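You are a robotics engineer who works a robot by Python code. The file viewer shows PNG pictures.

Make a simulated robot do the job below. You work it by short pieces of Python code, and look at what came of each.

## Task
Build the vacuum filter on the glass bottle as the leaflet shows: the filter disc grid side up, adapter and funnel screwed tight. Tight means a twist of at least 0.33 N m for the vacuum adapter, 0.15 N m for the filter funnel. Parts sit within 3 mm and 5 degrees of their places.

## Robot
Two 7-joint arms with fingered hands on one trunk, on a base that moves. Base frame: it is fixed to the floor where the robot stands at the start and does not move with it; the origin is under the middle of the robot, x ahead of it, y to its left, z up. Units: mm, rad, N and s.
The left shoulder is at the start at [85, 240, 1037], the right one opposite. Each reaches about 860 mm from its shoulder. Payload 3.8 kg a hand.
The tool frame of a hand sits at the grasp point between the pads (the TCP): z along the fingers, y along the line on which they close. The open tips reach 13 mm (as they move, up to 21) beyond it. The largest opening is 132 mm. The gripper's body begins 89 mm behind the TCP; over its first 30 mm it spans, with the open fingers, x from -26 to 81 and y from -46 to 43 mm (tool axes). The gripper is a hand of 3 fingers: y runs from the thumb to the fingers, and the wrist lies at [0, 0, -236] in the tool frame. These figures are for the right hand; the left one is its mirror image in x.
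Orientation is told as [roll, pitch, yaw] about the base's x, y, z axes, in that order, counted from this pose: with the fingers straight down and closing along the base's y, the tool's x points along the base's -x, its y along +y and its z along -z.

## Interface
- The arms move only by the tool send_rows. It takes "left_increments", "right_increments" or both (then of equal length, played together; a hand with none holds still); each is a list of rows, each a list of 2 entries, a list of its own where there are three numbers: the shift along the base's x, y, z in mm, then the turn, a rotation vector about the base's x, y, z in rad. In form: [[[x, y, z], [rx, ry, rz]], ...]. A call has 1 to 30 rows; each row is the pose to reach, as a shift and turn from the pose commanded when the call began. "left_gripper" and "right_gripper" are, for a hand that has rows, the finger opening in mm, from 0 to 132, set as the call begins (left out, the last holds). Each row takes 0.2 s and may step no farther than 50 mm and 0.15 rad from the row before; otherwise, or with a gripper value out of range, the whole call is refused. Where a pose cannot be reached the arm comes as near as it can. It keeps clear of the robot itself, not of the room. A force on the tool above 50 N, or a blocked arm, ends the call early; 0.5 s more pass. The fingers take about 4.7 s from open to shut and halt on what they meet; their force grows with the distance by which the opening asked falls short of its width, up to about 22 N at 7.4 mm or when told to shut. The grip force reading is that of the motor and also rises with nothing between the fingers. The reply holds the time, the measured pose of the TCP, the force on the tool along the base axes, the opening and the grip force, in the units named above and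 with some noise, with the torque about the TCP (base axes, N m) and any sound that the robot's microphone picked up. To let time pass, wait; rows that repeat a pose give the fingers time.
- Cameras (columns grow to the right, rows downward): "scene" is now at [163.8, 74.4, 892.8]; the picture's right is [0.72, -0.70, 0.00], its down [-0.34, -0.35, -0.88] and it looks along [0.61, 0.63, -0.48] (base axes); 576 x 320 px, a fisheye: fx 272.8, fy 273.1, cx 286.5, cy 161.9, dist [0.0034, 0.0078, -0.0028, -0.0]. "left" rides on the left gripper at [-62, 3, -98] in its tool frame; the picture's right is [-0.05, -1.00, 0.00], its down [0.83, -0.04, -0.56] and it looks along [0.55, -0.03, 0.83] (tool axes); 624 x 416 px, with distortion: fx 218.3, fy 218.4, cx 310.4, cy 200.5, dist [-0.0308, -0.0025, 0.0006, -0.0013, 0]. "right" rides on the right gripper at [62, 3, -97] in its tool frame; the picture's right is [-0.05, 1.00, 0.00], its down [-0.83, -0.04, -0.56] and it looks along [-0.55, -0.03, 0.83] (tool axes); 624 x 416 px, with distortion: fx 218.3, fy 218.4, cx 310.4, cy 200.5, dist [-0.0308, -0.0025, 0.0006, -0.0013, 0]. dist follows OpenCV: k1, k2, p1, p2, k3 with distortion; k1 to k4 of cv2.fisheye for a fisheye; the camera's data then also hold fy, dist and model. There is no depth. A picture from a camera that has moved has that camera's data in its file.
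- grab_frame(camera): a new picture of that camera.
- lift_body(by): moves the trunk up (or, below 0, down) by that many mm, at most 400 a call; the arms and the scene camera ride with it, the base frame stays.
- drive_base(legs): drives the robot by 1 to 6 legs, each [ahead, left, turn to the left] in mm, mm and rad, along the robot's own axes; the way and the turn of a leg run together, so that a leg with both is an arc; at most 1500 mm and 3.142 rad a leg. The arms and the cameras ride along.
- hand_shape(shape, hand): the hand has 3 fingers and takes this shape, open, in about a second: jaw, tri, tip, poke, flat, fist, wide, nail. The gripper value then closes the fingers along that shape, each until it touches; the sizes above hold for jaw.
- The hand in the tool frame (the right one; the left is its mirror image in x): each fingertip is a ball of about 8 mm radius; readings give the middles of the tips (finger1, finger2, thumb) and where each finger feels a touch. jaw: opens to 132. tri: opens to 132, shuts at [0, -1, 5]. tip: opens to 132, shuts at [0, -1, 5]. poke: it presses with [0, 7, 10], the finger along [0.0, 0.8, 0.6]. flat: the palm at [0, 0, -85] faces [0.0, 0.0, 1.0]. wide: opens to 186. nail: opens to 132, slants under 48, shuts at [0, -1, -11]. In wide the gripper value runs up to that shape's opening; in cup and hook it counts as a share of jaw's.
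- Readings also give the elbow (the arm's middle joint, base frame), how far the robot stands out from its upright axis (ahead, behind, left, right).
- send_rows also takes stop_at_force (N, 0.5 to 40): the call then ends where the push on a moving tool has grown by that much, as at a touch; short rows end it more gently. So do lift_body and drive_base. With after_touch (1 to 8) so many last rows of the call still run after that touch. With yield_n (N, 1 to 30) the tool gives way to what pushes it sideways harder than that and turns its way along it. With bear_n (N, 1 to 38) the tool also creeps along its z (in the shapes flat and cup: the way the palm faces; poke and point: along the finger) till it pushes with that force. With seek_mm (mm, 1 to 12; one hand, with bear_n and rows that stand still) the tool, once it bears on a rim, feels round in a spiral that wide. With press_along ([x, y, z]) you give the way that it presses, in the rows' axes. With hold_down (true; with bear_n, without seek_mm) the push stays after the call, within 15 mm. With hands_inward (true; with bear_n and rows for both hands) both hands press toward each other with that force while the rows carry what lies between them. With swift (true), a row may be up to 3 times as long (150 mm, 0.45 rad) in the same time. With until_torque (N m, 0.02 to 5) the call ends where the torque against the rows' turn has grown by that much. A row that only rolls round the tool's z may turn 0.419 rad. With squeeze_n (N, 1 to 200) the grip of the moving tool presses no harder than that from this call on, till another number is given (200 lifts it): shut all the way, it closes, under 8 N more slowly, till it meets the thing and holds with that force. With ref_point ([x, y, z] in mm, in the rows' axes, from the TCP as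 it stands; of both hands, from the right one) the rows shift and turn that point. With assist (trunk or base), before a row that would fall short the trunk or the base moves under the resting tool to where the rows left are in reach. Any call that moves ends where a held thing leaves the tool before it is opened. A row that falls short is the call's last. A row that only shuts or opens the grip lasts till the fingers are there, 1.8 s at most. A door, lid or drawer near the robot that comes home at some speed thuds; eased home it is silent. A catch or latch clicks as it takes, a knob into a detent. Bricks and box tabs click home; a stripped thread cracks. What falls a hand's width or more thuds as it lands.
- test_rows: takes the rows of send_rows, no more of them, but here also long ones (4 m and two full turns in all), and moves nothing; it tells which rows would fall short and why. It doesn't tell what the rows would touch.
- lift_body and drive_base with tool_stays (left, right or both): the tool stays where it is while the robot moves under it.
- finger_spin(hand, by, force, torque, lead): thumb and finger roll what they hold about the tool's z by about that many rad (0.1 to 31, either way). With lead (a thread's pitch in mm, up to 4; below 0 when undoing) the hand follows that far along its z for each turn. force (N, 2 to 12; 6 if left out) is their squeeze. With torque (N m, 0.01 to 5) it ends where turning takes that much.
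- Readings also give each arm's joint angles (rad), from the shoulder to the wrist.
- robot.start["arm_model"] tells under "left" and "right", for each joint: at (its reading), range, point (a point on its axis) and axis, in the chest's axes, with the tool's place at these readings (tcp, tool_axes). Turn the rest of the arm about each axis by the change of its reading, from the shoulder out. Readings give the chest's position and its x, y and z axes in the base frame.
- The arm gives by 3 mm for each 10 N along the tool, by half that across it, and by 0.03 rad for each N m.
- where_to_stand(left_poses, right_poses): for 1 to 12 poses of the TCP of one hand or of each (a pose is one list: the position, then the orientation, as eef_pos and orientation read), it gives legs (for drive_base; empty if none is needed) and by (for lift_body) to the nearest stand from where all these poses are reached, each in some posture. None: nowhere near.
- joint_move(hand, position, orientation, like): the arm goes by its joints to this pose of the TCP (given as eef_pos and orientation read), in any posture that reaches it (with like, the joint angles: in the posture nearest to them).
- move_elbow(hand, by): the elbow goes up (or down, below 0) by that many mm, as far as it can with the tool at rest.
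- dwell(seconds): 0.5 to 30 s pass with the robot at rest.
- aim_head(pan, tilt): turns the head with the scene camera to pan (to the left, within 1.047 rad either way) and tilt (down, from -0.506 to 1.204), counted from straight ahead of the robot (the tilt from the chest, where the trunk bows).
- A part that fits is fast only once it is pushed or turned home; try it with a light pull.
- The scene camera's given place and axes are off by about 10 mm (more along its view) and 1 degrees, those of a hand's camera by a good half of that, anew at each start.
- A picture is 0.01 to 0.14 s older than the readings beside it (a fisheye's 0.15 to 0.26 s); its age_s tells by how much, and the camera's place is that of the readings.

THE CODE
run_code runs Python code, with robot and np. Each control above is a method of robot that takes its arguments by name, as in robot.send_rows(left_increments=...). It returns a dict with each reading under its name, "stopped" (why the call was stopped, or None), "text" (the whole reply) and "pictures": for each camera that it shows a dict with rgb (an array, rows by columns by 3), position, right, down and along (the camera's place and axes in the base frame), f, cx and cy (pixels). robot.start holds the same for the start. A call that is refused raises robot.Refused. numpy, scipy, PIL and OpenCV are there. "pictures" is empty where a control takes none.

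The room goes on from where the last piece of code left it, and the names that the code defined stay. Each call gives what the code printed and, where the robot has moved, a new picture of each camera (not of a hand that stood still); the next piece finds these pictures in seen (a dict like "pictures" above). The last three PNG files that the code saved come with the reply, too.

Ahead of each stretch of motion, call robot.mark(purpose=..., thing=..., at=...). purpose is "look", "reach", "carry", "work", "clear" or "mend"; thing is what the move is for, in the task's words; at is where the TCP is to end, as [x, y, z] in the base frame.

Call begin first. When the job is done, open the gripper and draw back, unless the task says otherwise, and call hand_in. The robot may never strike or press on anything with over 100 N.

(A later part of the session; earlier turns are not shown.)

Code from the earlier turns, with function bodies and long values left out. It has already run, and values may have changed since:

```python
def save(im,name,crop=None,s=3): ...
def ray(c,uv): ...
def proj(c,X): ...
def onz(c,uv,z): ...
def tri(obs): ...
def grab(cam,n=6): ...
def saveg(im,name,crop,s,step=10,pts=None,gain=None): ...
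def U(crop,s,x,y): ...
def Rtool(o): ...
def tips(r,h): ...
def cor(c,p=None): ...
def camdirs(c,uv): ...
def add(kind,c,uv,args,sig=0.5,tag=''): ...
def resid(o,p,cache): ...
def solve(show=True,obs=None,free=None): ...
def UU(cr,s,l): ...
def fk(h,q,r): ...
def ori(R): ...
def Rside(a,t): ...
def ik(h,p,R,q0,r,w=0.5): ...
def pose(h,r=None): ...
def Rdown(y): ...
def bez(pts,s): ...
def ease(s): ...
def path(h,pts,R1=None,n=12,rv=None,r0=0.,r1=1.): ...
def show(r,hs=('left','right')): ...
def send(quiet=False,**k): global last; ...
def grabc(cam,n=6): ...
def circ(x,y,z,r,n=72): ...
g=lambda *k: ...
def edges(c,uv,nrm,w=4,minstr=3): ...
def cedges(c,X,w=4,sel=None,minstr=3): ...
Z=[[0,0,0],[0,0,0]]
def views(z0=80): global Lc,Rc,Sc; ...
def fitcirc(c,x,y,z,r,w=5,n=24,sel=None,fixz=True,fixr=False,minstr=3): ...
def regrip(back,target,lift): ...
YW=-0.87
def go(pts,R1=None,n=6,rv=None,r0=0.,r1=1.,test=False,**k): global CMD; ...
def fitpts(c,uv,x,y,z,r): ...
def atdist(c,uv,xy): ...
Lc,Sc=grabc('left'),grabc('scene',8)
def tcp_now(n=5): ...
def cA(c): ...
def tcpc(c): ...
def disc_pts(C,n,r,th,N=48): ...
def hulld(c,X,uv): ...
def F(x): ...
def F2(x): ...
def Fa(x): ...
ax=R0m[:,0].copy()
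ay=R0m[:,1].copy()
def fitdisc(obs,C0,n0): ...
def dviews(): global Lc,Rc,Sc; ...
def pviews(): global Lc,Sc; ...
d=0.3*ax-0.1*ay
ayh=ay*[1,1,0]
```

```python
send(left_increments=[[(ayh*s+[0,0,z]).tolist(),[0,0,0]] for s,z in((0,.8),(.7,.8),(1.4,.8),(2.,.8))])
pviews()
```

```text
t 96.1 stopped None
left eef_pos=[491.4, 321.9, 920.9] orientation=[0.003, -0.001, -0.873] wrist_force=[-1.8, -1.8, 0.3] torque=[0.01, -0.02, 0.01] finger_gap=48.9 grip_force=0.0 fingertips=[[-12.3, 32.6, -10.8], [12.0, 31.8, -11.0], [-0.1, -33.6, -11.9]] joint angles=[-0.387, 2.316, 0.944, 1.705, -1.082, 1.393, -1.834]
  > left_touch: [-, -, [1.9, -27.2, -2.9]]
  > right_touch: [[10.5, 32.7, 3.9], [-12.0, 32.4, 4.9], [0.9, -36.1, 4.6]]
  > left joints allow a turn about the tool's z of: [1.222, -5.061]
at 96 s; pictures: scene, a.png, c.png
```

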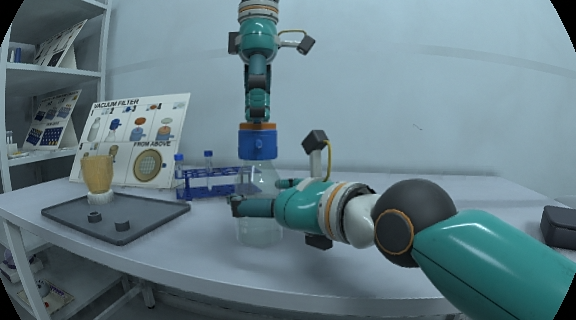

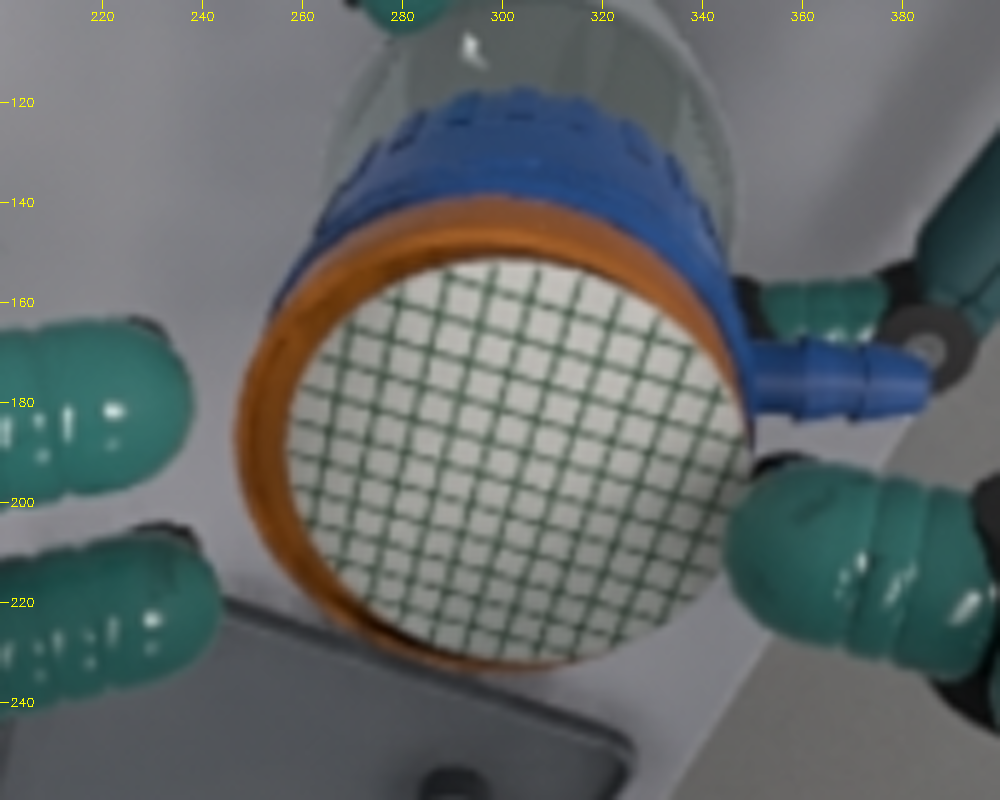

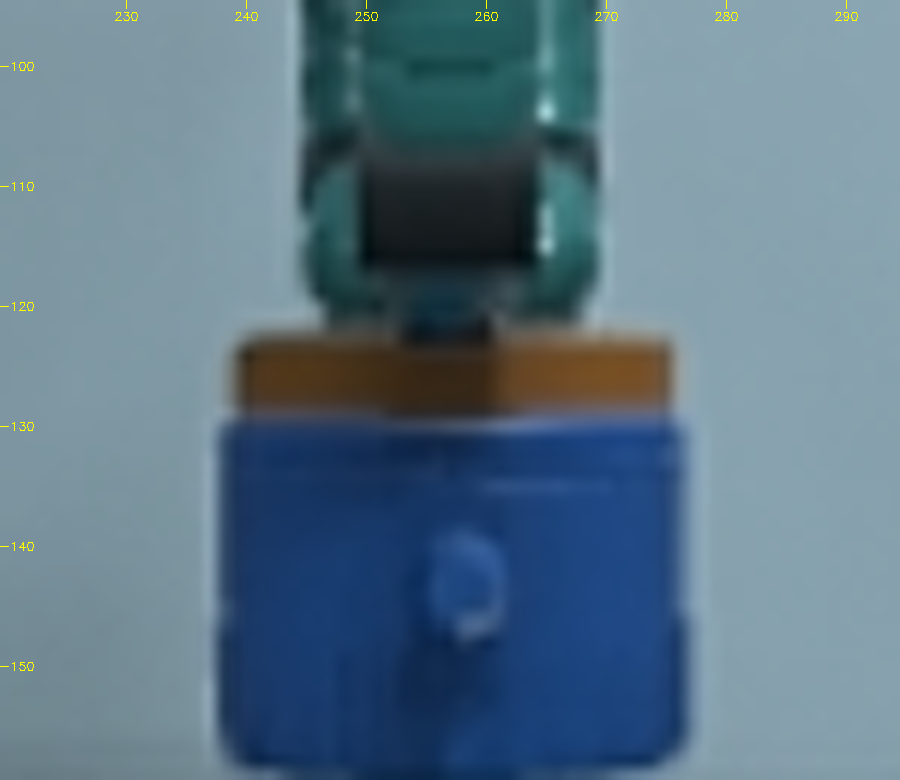

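```python
send(left_increments=[[(ayh*s+[0,0,z]).tolist(),[0,0,0]] for s,z in((-2,0),(-3.2,.3),(-3.2,.6),(-2.4,.6),(-1.6,.6),(-0.9,.6))])
pviews()
```

```text
t 97.5 stopped None
left eef_pos=[490.4, 320.2, 920.4] orientation=[0.003, -0.001, -0.87] wrist_force=[-0.7, -1.5, -0.1] torque=[-0.01, 0.03, 0.01] finger_gap=49.0 grip_force=0.0 fingertips=[[-12.3, 32.6, -10.8], [12.0, 31.8, -11.0], [-0.5, -32.9, -9.7]] joint angles=[-0.386, 2.316, 0.942, 1.707, -1.08, 1.393, -1.831]
  > left_touch: [-, -, [3.9, -28.4, -0.9]]
  > right_touch: [[11.2, 33.5, 4.5], [-11.9, 33.3, 5.3], [-0.1, -35.6, 5.9]]
  > left joints allow a turn about the tool's z of: [1.222, -5.061]
at 98 s; pictures: scene, a.png, c.png
```

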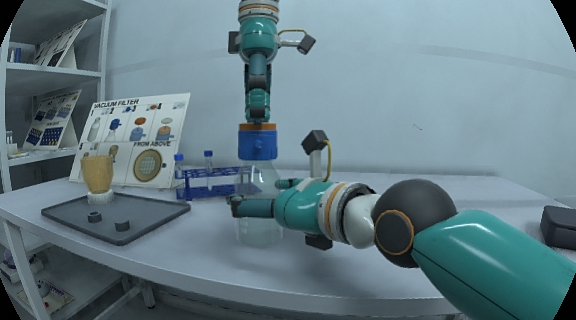

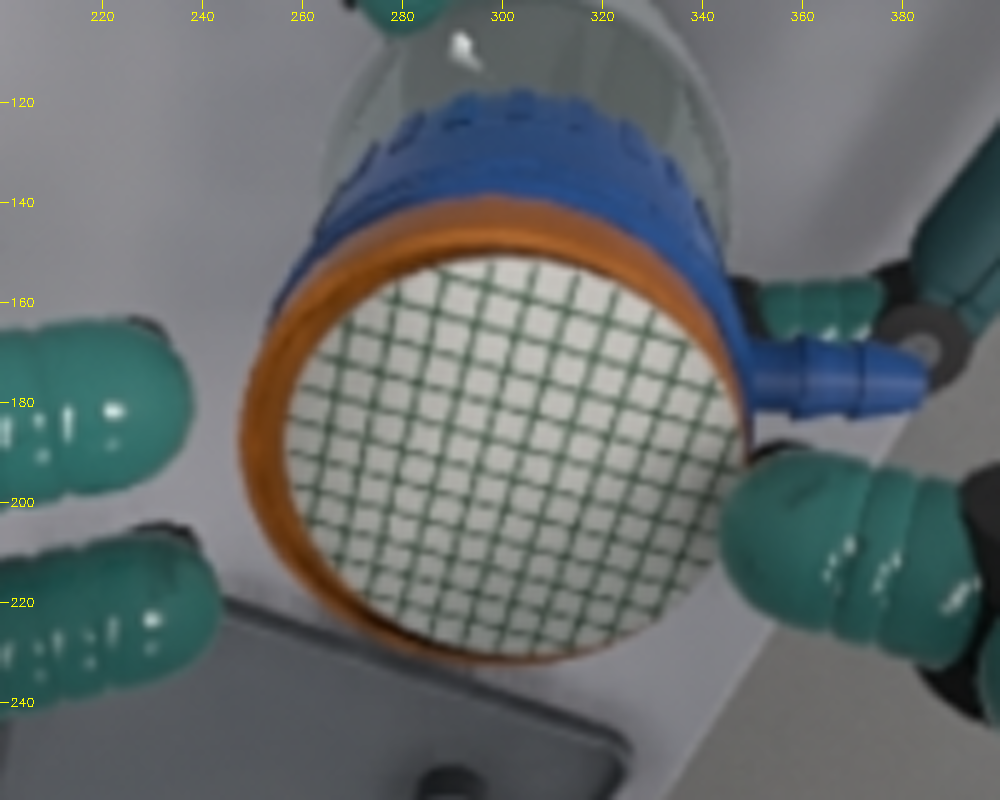

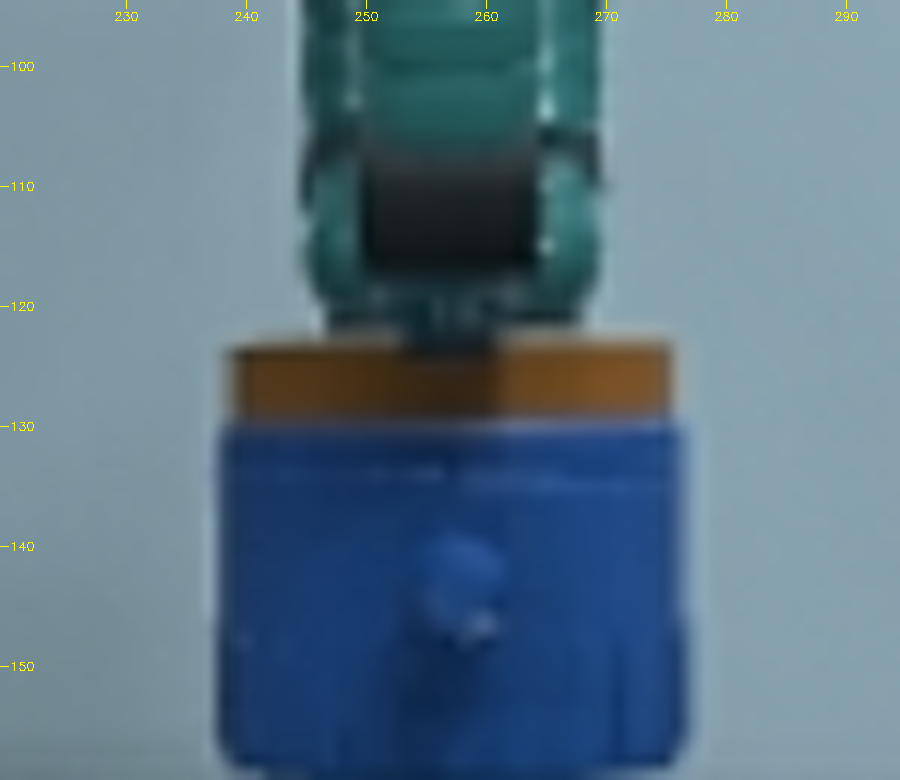

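```python
send(left_increments=[[(ayh*s+[0,0,z]).tolist(),[0,0,0]] for s,z in((0.1,.4),(.2,.8),(.3,1.2),(.4,1.5))])
pviews()
```

```text
t 98.6 stopped None
left eef_pos=[490.4, 320.6, 923.6] orientation=[0.004, 0.001, -0.872] wrist_force=[-0.8, -0.6, 0.0] torque=[0.01, -0.01, 0.02] finger_gap=49.0 grip_force=0.0 fingertips=[[-12.3, 32.6, -10.8], [12.0, 31.8, -11.0], [-0.5, -32.9, -9.7]] joint angles=[-0.382, 2.316, 0.944, 1.703, -1.079, 1.398, -1.834]
  > left_touch: [-, -, [3.7, -27.8, -1.3]]
  > right_touch: [[11.2, 33.3, 3.4], [-11.8, 33.1, 5.0], [-0.4, -36.6, 5.2]]
  > left joints allow a turn about the tool's z of: [1.222, -5.061]
at 99 s; pictures: scene, a.png, c.png
```

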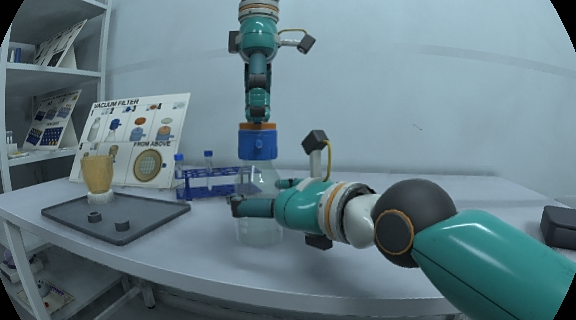

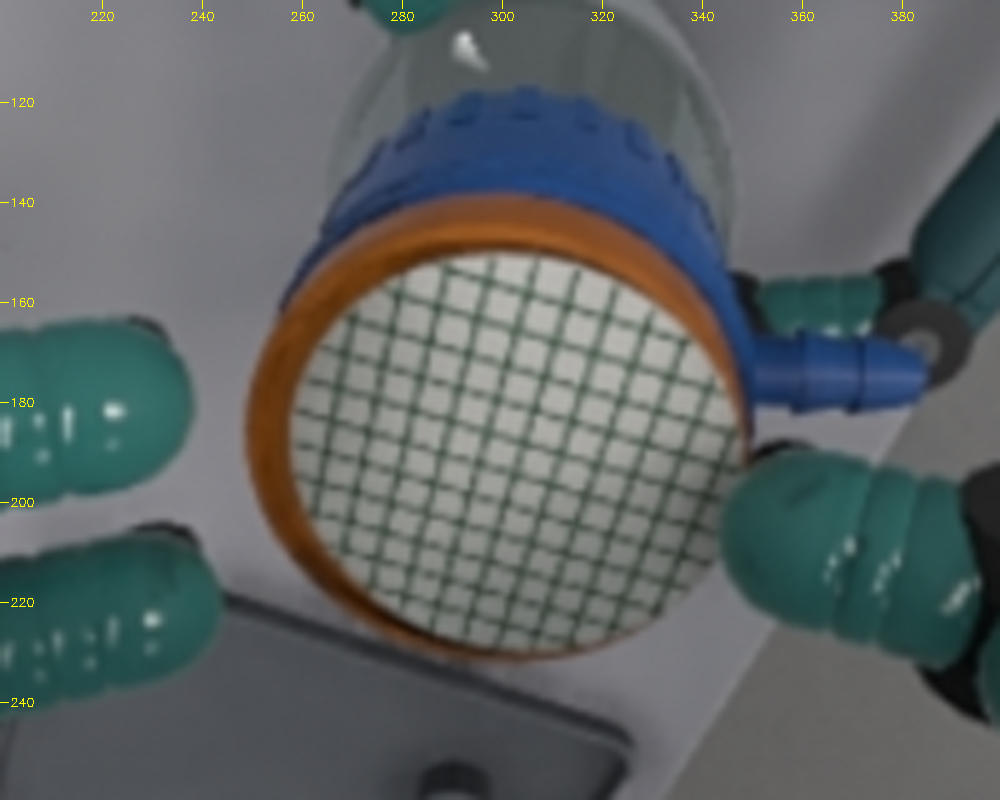

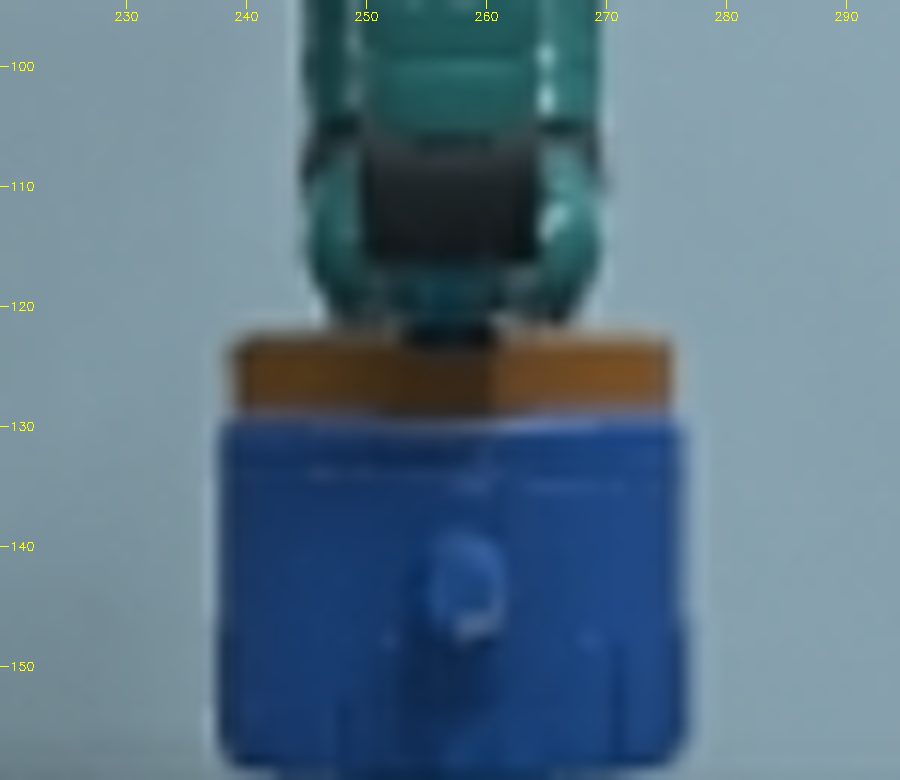

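```python
send(left_increments=[[(ayh*s+[0,0,z]).tolist(),[0,0,0]] for s,z in((-1.5,0),(-2.5,0.3))])
pviews();saveg(Sc,'c.png',(235,110,280,135),22,10)
```

```text
t 99.4 stopped None
left eef_pos=[488.6, 319.9, 922.9] orientation=[0.006, 0.001, -0.872] wrist_force=[-0.2, -0.3, 0.4] torque=[-0.04, 0.02, 0.0] finger_gap=49.0 grip_force=0.0 fingertips=[[-12.3, 32.6, -10.8], [12.0, 31.8, -11.0], [0.1, -33.1, -10.7]] joint angles=[-0.379, 2.314, 0.944, 1.712, -1.08, 1.398, -1.827]
  > right_touch: [[11.1, 33.3, 4.1], [-11.8, 33.3, 5.4], [0.1, -35.5, 4.9]]
  > left joints allow a turn about the tool's z of: [1.222, -4.887]
at 99 s; pictures: scene, a.png, c.png
```

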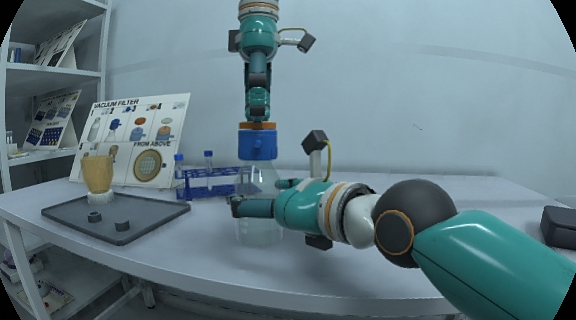

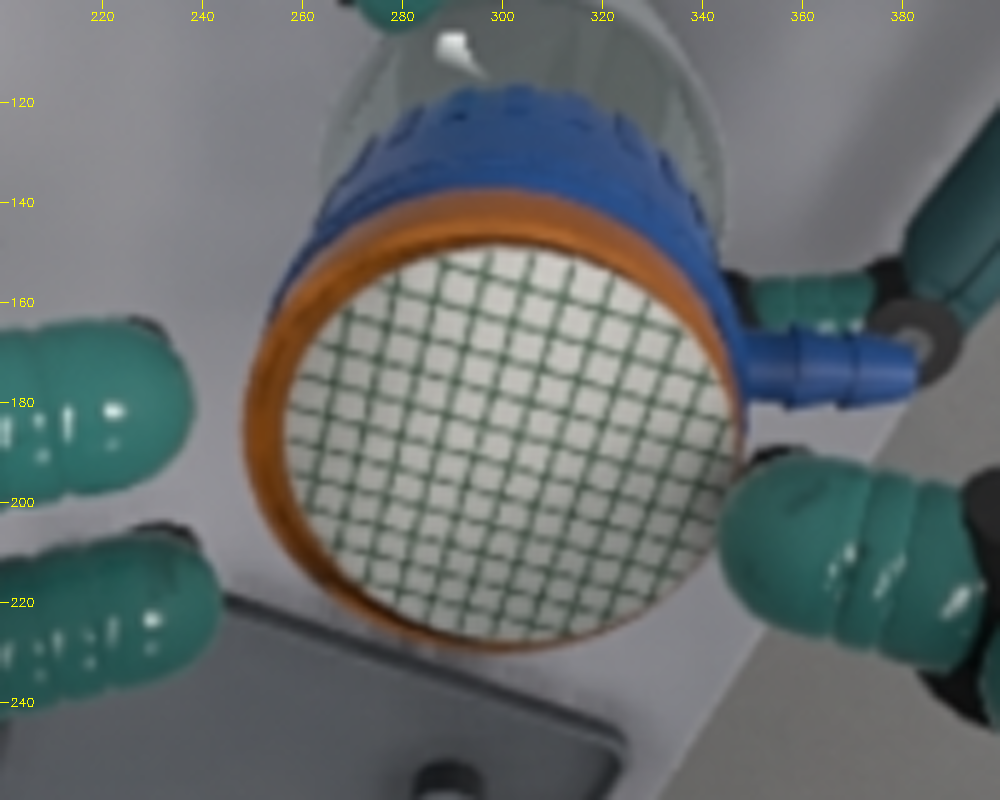

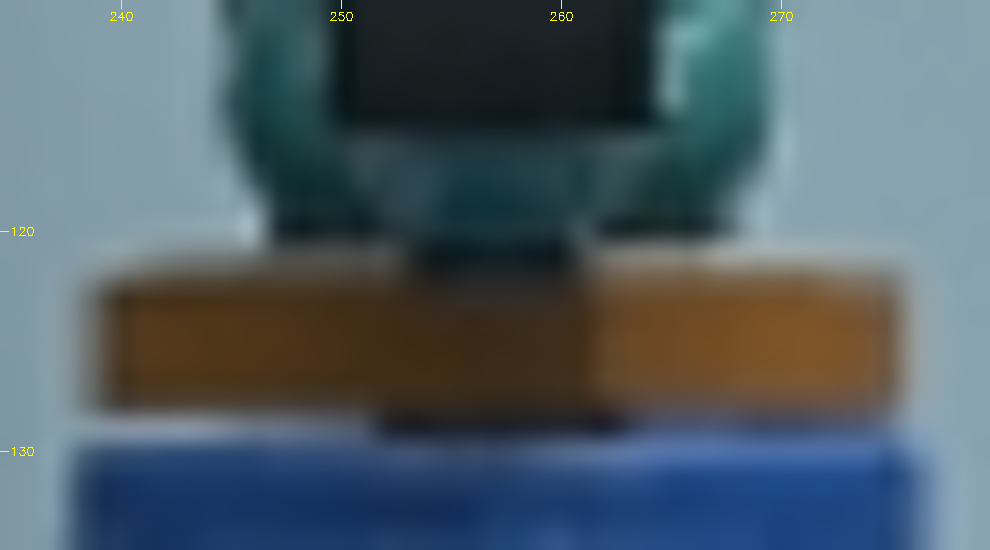

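```python
send(left_increments=[[(ayh*s+[0,0,z]).tolist(),[0,0,0]] for s,z in((1,-.2),(1.9,-.4),(2.7,-.4),(3.4,-.4),(3.4,-.4))])
pviews();saveg(Sc,'c.png',(235,110,280,135),22,10)
```

```text
t 100.6 stopped None
left eef_pos=[491.0, 322.8, 921.8] orientation=[0.005, 0.0, -0.871] wrist_force=[-0.2, -0.2, -0.3] torque=[-0.01, 0.01, 0.0] finger_gap=48.9 grip_force=0.0 fingertips=[[-12.3, 32.6, -10.8], [12.0, 31.8, -11.0], [0.0, -33.0, -12.1]] joint angles=[-0.384, 2.32, 0.942, 1.696, -1.077, 1.396, -1.84]
  > right_touch: [[10.6, 32.5, 4.1], [-11.9, 32.8, 5.5], [0.0, -36.5, 4.9]]
  > left joints allow a turn about the tool's z of: [1.222, -5.061]
at 101 s; pictures: scene, left, a.png, c.png
```

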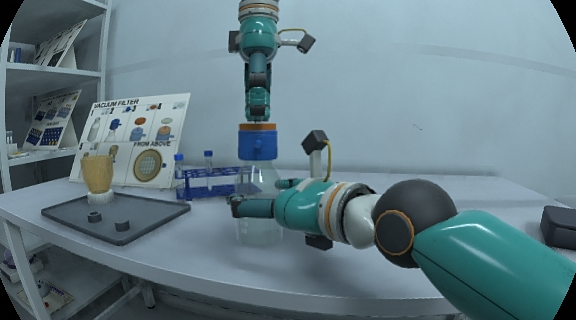

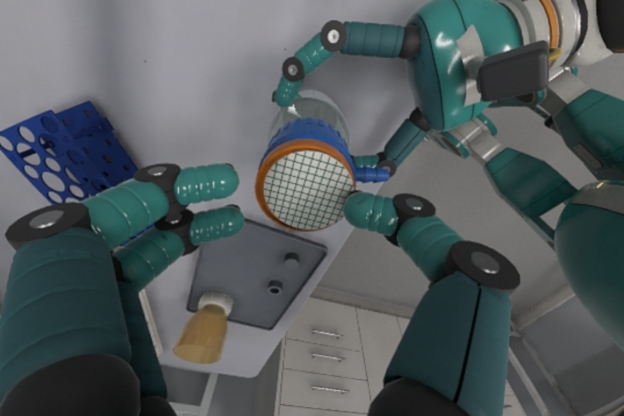

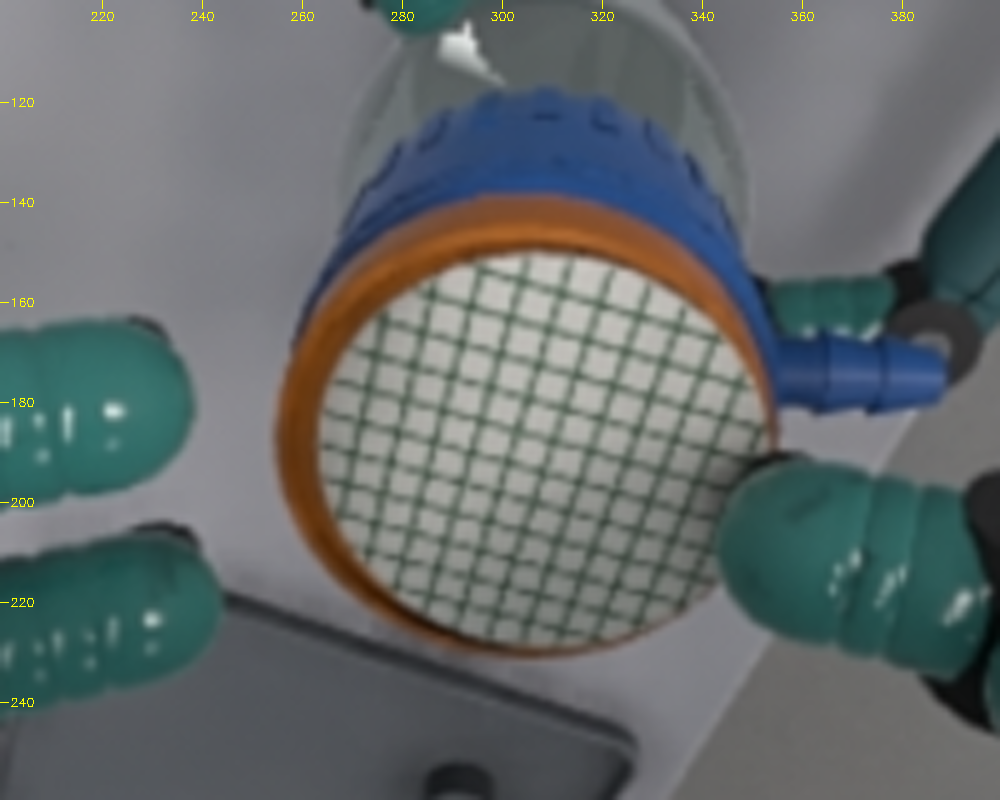

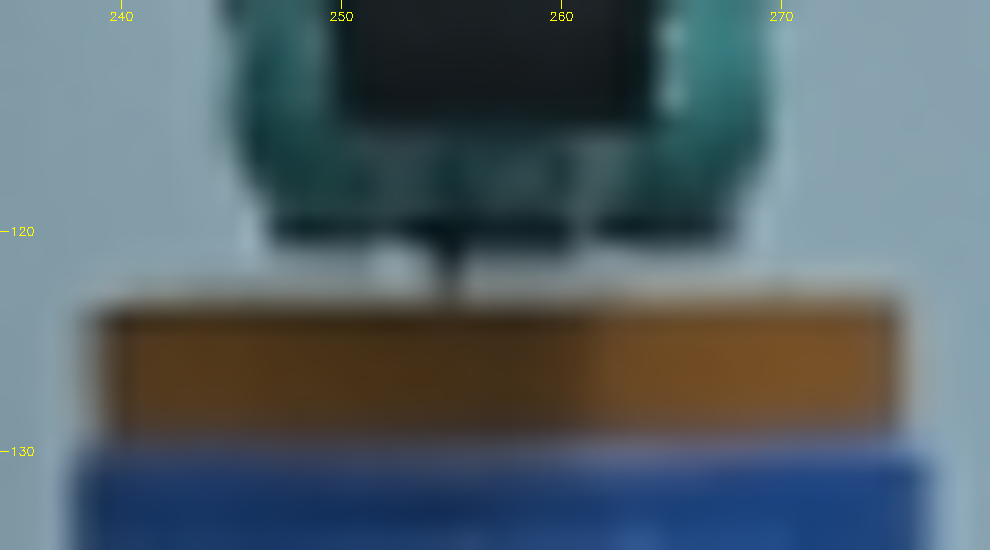

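```python
send(left_increments=[[(ayh*s+[0,0,z]).tolist(),[0,0,0]] for s,z in((-2.5,0),(-3.6,-.5),(-3.6,-1.6),(-2.7,-1.6),(-1.7,-1.6),(-.8,-1.6),(0,-1.6),(0,-1.6))])
pviews();saveg(Sc,'c.png',(235,110,280,135),22,10)
```

```text
t 102.4 stopped None
left eef_pos=[491.2, 322.2, 920.3] orientation=[0.005, 0.0, -0.871] wrist_force=[-0.2, 0.0, 0.4] torque=[-0.01, 0.0, -0.03] finger_gap=48.9 grip_force=0.0 fingertips=[[-12.3, 32.6, -10.8], [12.0, 31.8, -11.0], [0.0, -33.0, -12.1]] joint angles=[-0.386, 2.32, 0.937, 1.7, -1.079, 1.391, -1.838]
  > right_touch: [[10.7, 33.7, 3.8], [-12.0, 33.6, 4.7], [0.3, -35.9, 4.7]]
  > left joints allow a turn about the tool's z of: [1.222, -5.061]
at 102 s; pictures: scene, a.png, c.png
```

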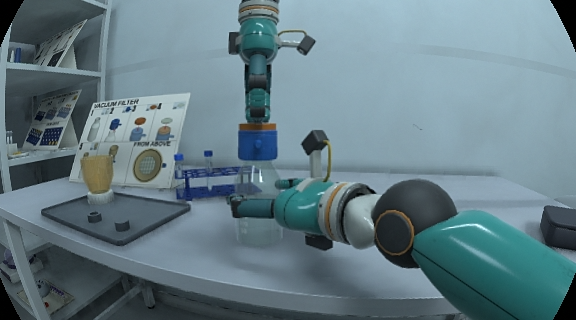

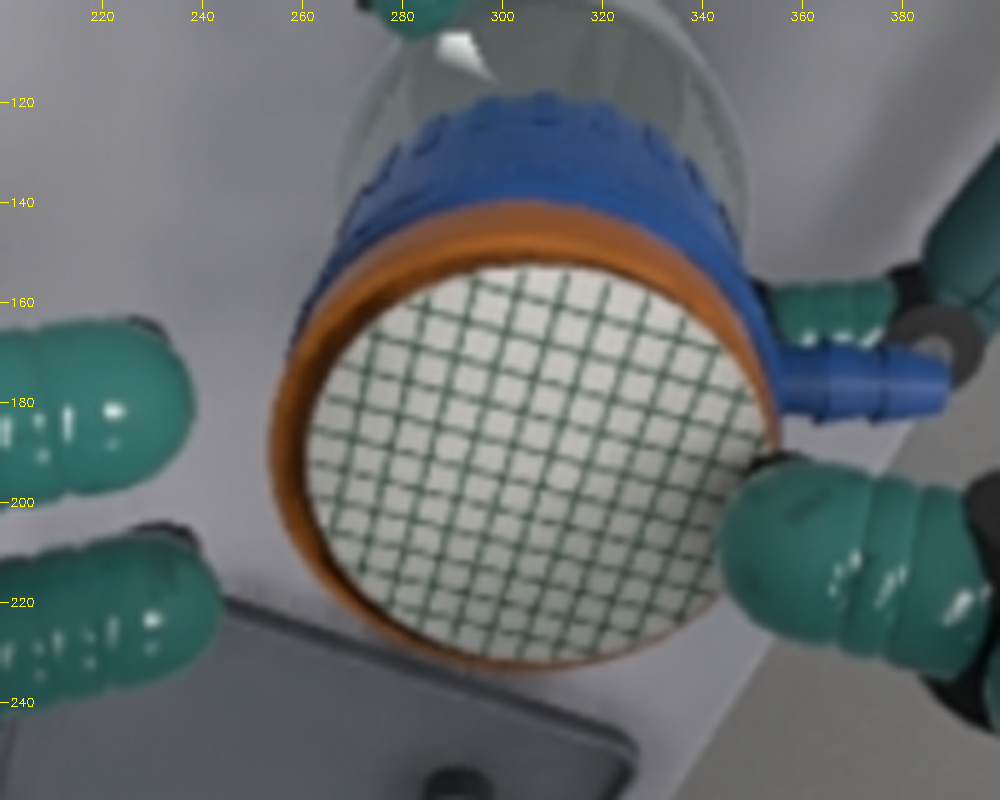

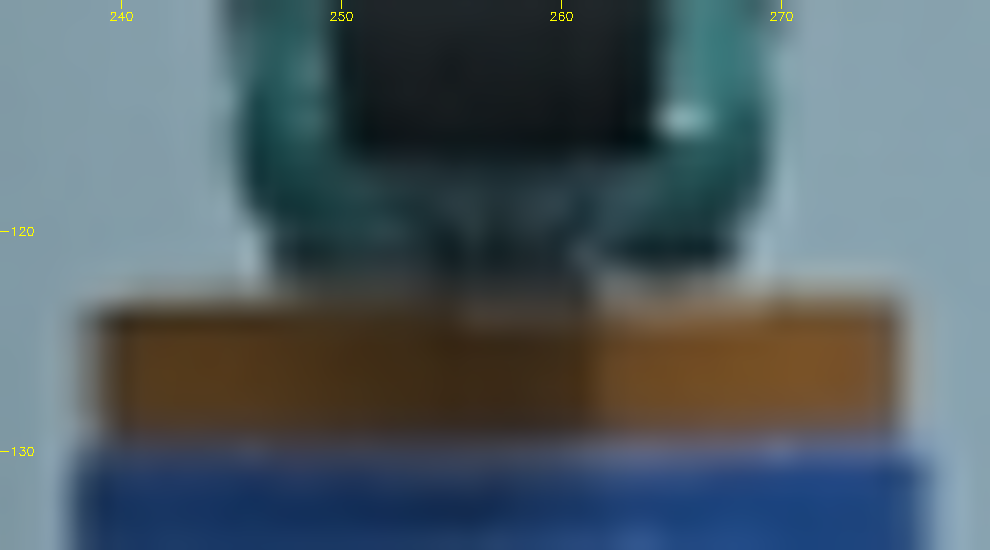

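```python
send(left_increments=[[(ayh*s+[0,0,z]).tolist(),[0,0,0]] for s,z in((.6,-.1),(1.2,-.2),(1.2,-.2))])
pviews();saveg(Sc,'c.png',(235,110,280,135),22,10)
```

```text
t 103.1 stopped None
left eef_pos=[492.2, 322.2, 920.1] orientation=[0.005, 0.0, -0.871] wrist_force=[-0.4, 0.2, -0.4] torque=[-0.02, 0.0, 0.04] finger_gap=48.9 grip_force=0.0 fingertips=[[-12.3, 32.6, -10.8], [12.0, 31.8, -11.0], [0.0, -33.0, -12.1]] joint angles=[-0.386, 2.32, 0.937, 1.696, -1.079, 1.391, -1.841]
  > right_touch: [[11.2, 33.1, 3.8], [-11.9, 33.0, 4.8], [-0.4, -35.5, 4.5]]
  > left joints allow a turn about the tool's z of: [1.222, -5.061]
at 103 s; pictures: scene, a.png, c.png
```

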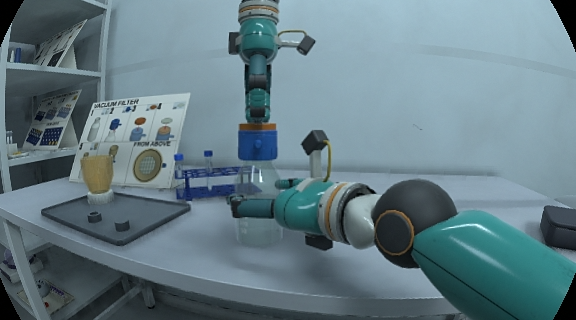

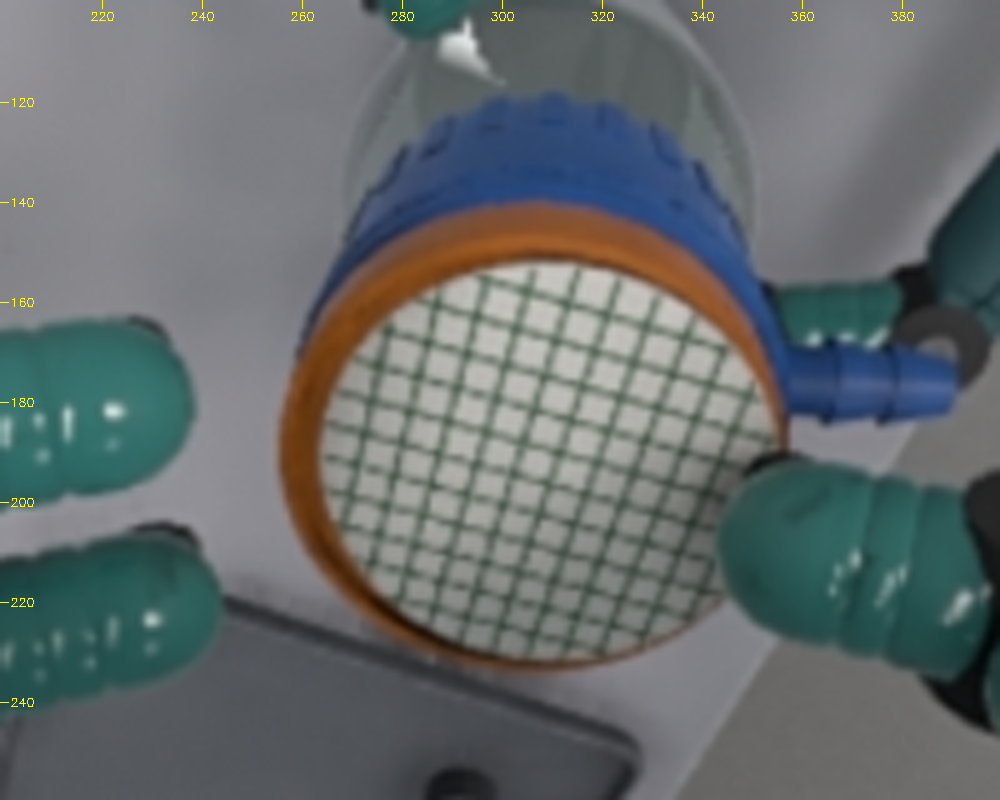

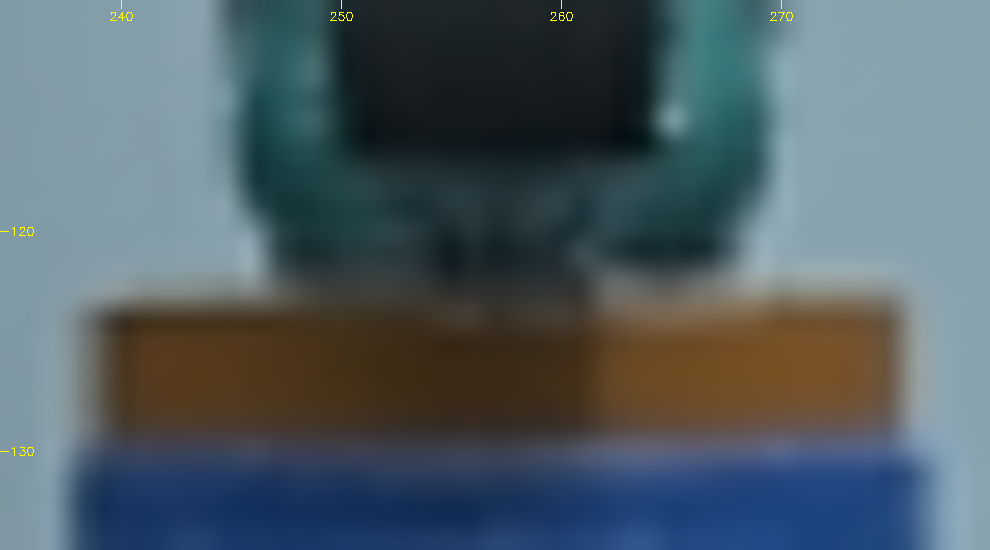

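```python
send(left_increments=[[(ayh*s+[0,0,z]).tolist(),[0,0,0]] for s,z in((1,0),(1.3,-.9),(2,-1.0),(2.7,-1.0),(3.2,-1.0),(3.2,-1.0))])
pviews();saveg(Sc,'c.png',(235,110,280,135),22,10)
```

```text
t 104.4 stopped None
left eef_pos=[495.2, 325.1, 918.9] orientation=[0.005, 0.0, -0.871] wrist_force=[-0.6, 0.7, 0.0] torque=[0.01, -0.01, 0.01] finger_gap=48.9 grip_force=0.0 fingertips=[[-12.3, 32.6, -10.8], [12.0, 31.8, -11.0], [0.0, -33.0, -12.1]] joint angles=[-0.391, 2.321, 0.935, 1.686, -1.079, 1.388, -1.852]
  > right_touch: [[10.7, 32.8, 4.0], [-11.2, 33.4, 5.5], [-0.8, -35.7, 4.7]]
  > left joints allow a turn about the tool's z of: [1.222, -5.061]
at 104 s; pictures: scene, a.png, c.png
```

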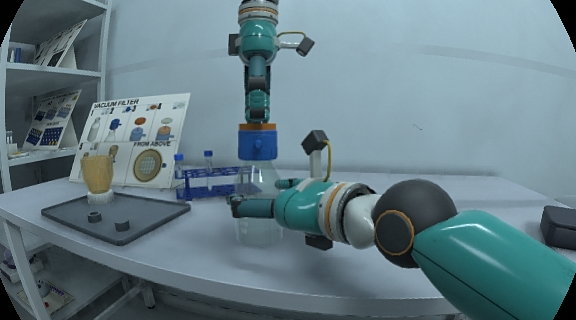

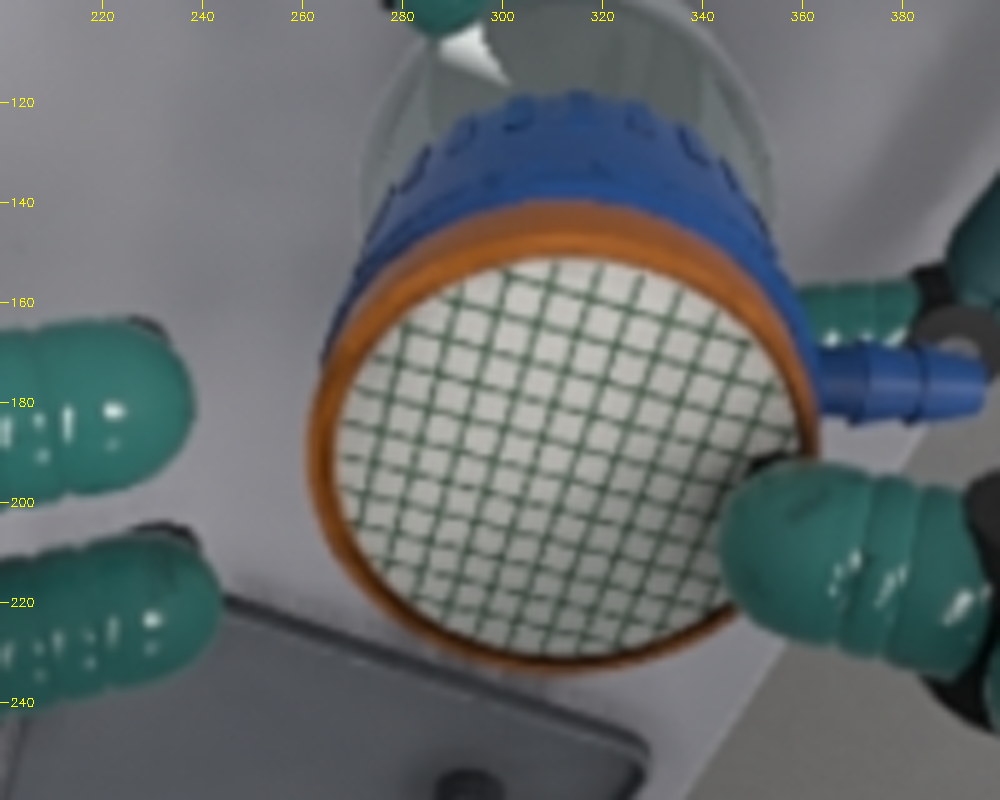

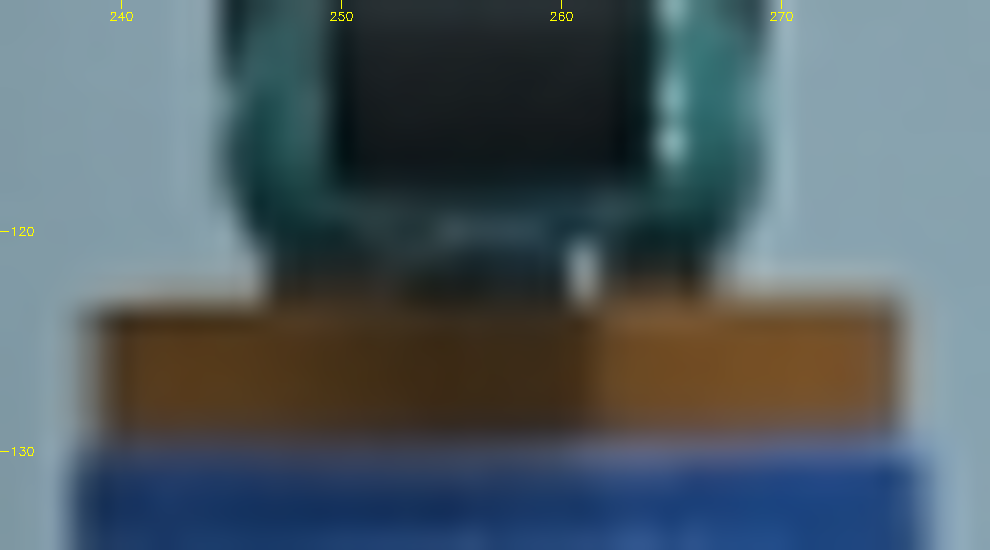

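```python
CMD=np.array([494.5,324.8,919.])
robot.mark(purpose='clear',thing='filter disc',at=[490,325,955])
go([[494.5,324.8,945],[490,325,955]],n=3,quiet=True)
last=robot.hand_shape(shape='jaw',hand='left')
L12,S12=grabc('left'),grabc('scene',10)
saveg(L12,'b.png',(230,90,390,230),6,20)
robot.mark(purpose='reach',thing='filter funnel',at=[377,719,885])
go([[470,400,985],[377,700,985],[376.8,719,940],[376.8,719,885]],rv=[0,0,1.4-YW],n=22,r0=0,r1=.95,test=True,left_gripper=100,squeeze_n=200)
L13,S13=grabc('left'),grabc('scene',10)
saveg(L13,'a.png',(180,40,420,280),4,20,pts=proj(cor(L13),np.r_[circ(*g('fx','fy','fz','fr')),circ(*g('fx','fy','trz','cr'))]));saveg(S13,'c.png',(225,105,290,165),13,10)
```

```text
t 111.1 stopped None
left eef_pos=[377.0, 719.1, 884.3] orientation=[0.003, 0.006, 1.402] wrist_force=[-0.3, 0.0, 0.2] torque=[0.02, 0.02, -0.01] finger_gap=97.6 grip_force=0.1 fingertips=[[-12.0, 57.7, 4.8], [11.6, 58.2, 5.1], [0.4, -59.0, 3.8]] joint angles=[-0.332, 1.868, 0.648, 0.934, -1.234, 1.562, -0.689]
  > right_touch: [[10.9, 33.2, 3.4], [-12.3, 33.3, 4.8], [-0.1, -36.0, 4.1]]
  > left joints allow a turn about the tool's z of: [2.269, -3.665]
at 111 s; pictures: scene, left, b.png, a.png, c.png
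```

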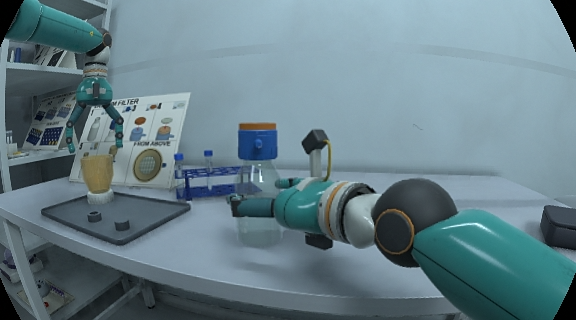

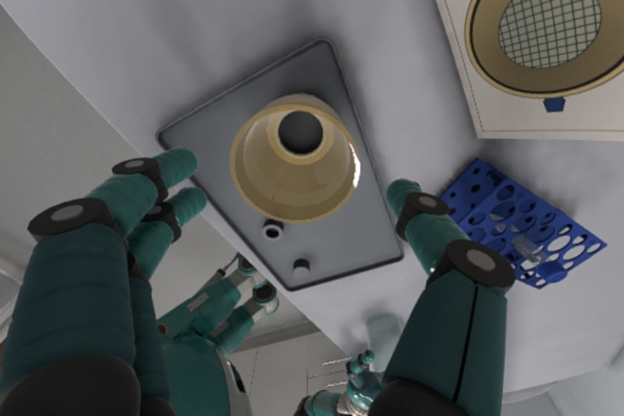

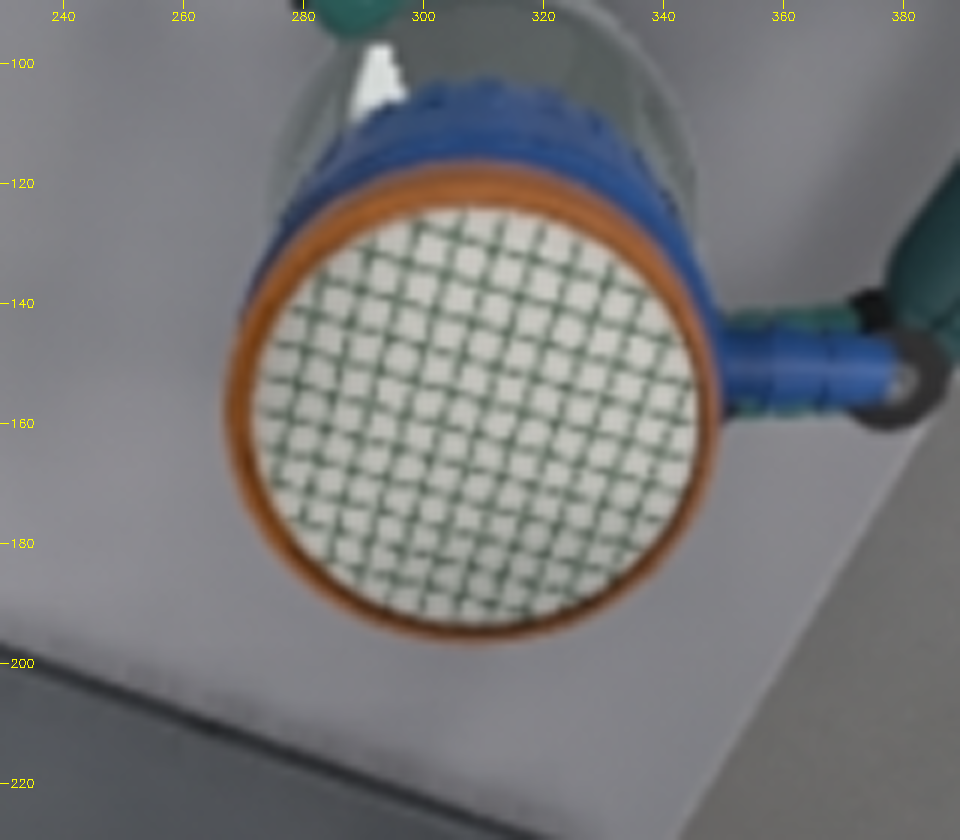

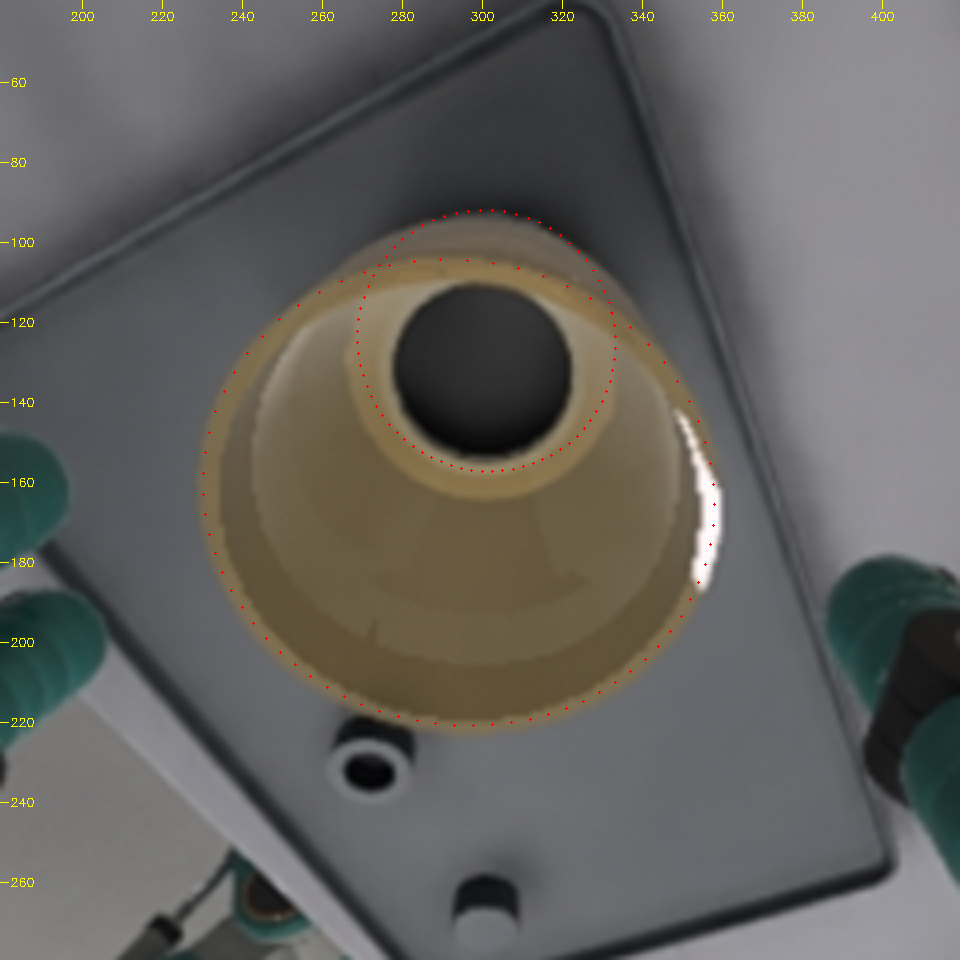

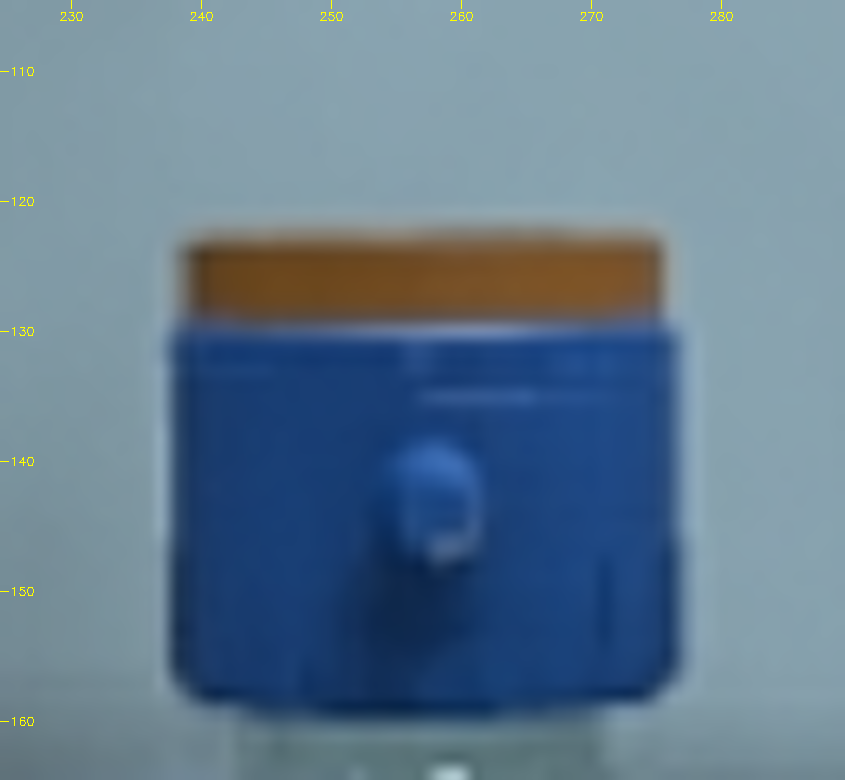

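```python
print('disc now',fitcirc(L12,487,319,920,23.9,w=7,fixz=False,fixr=True), last['right_eef_pos'],last['right_wrist_force'],Rtool(last['right_orientation']).round(3))
vf=fitcirc(L13,*g('fx','fy',857,40.3),w=3);print(vf,fitcirc(L13,*g('fx','fy',776,20.5),w=5),tcpc(L13)[0])
RF=Rdown(1.4)
tgt=np.r_[vf[0][:2],847.]-RF[:,1]*0.4
CMD=(tcpc(L13)[0]+pose('left')[0]+CMD)/3
robot.mark(purpose='reach',thing='filter funnel',at=tgt.tolist())
go([tgt],RF,n=5,left_gripper=92,quiet=True)
Lc=grabc('left');p,R=tcpc(Lc);a=fitcirc(Lc,*vf[0],w=3);b=fitcirc(Lc,*vf[0][:2],776,20.5,w=5);print(R.T@(a[0][:3]-p),R.T@(b[0][:3]-p))
send(left_increments=[Z],left_gripper=0,squeeze_n=14)
Lc=grabc('left');p,R=tcpc(Lc);a=fitcirc(Lc,*a[0],w=3);b=fitcirc(Lc,*b[0],w=5);print(a,b,R.T@(a[0][:3]-p),R.T@(b[0][:3]-p))
```

```text
disc now (array([489.24, 320.8 , 919.88,  23.9 ]), 0.09, 24) [486.7, 314.1, 817.5] [-1.3, -0.5, -1.1] [[ 0.043  0.943  0.331]
 [ 0.115 -0.334  0.936]
 [ 0.992 -0.002 -0.122]]
(array([376.71, 718.76, 857.  ,  40.99]), 0.14, 21) (array([376.66, 719.34, 776.  ,  21.04]), 0.17, 24) [378.831 720.889 885.384]
[-0.441  2.033 -9.744] [ 1.015  1.028 71.259]
t 114.0 stopped None
left eef_pos=[377.0, 718.6, 847.0] orientation=[-0.003, -0.001, 1.402] wrist_force=[-0.6, -0.5, -1.2] torque=[-0.02, 0.03, 0.01] finger_gap=71.9 grip_force=14.2 fingertips=[[-11.7, 42.1, 5.3], [12.4, 43.0, 4.8], [0.0, -45.9, 4.4]] joint angles=[-0.361, 1.855, 0.555, 0.995, -1.176, 1.438, -0.677]
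  > left_mean force: [-0.03, 0.06, 0.04]
  > left_touch: [[-11.4, 37.2, 4.9], [10.2, 38.5, 5.1], [-0.3, -40.2, 4.0]]
  > right_mean force: [-0.06, 0.0, 0.11]
  > right_touch: [[10.7, 32.2, 3.9], [-12.0, 33.5, 4.7], [0.0, -36.0, 5.0]]
  > left joints allow a turn about the tool's z of: [2.269, -3.665]
(array([377.11, 718.34, 857.  ,  40.71]), 0.51, 18) (array([377.28, 716.95, 776.  ,  21.34]), 0.22, 22) [-0.127  0.743 -9.553] [ 1.235  0.518 71.446]
at 114 s; pictures: scene, left
```

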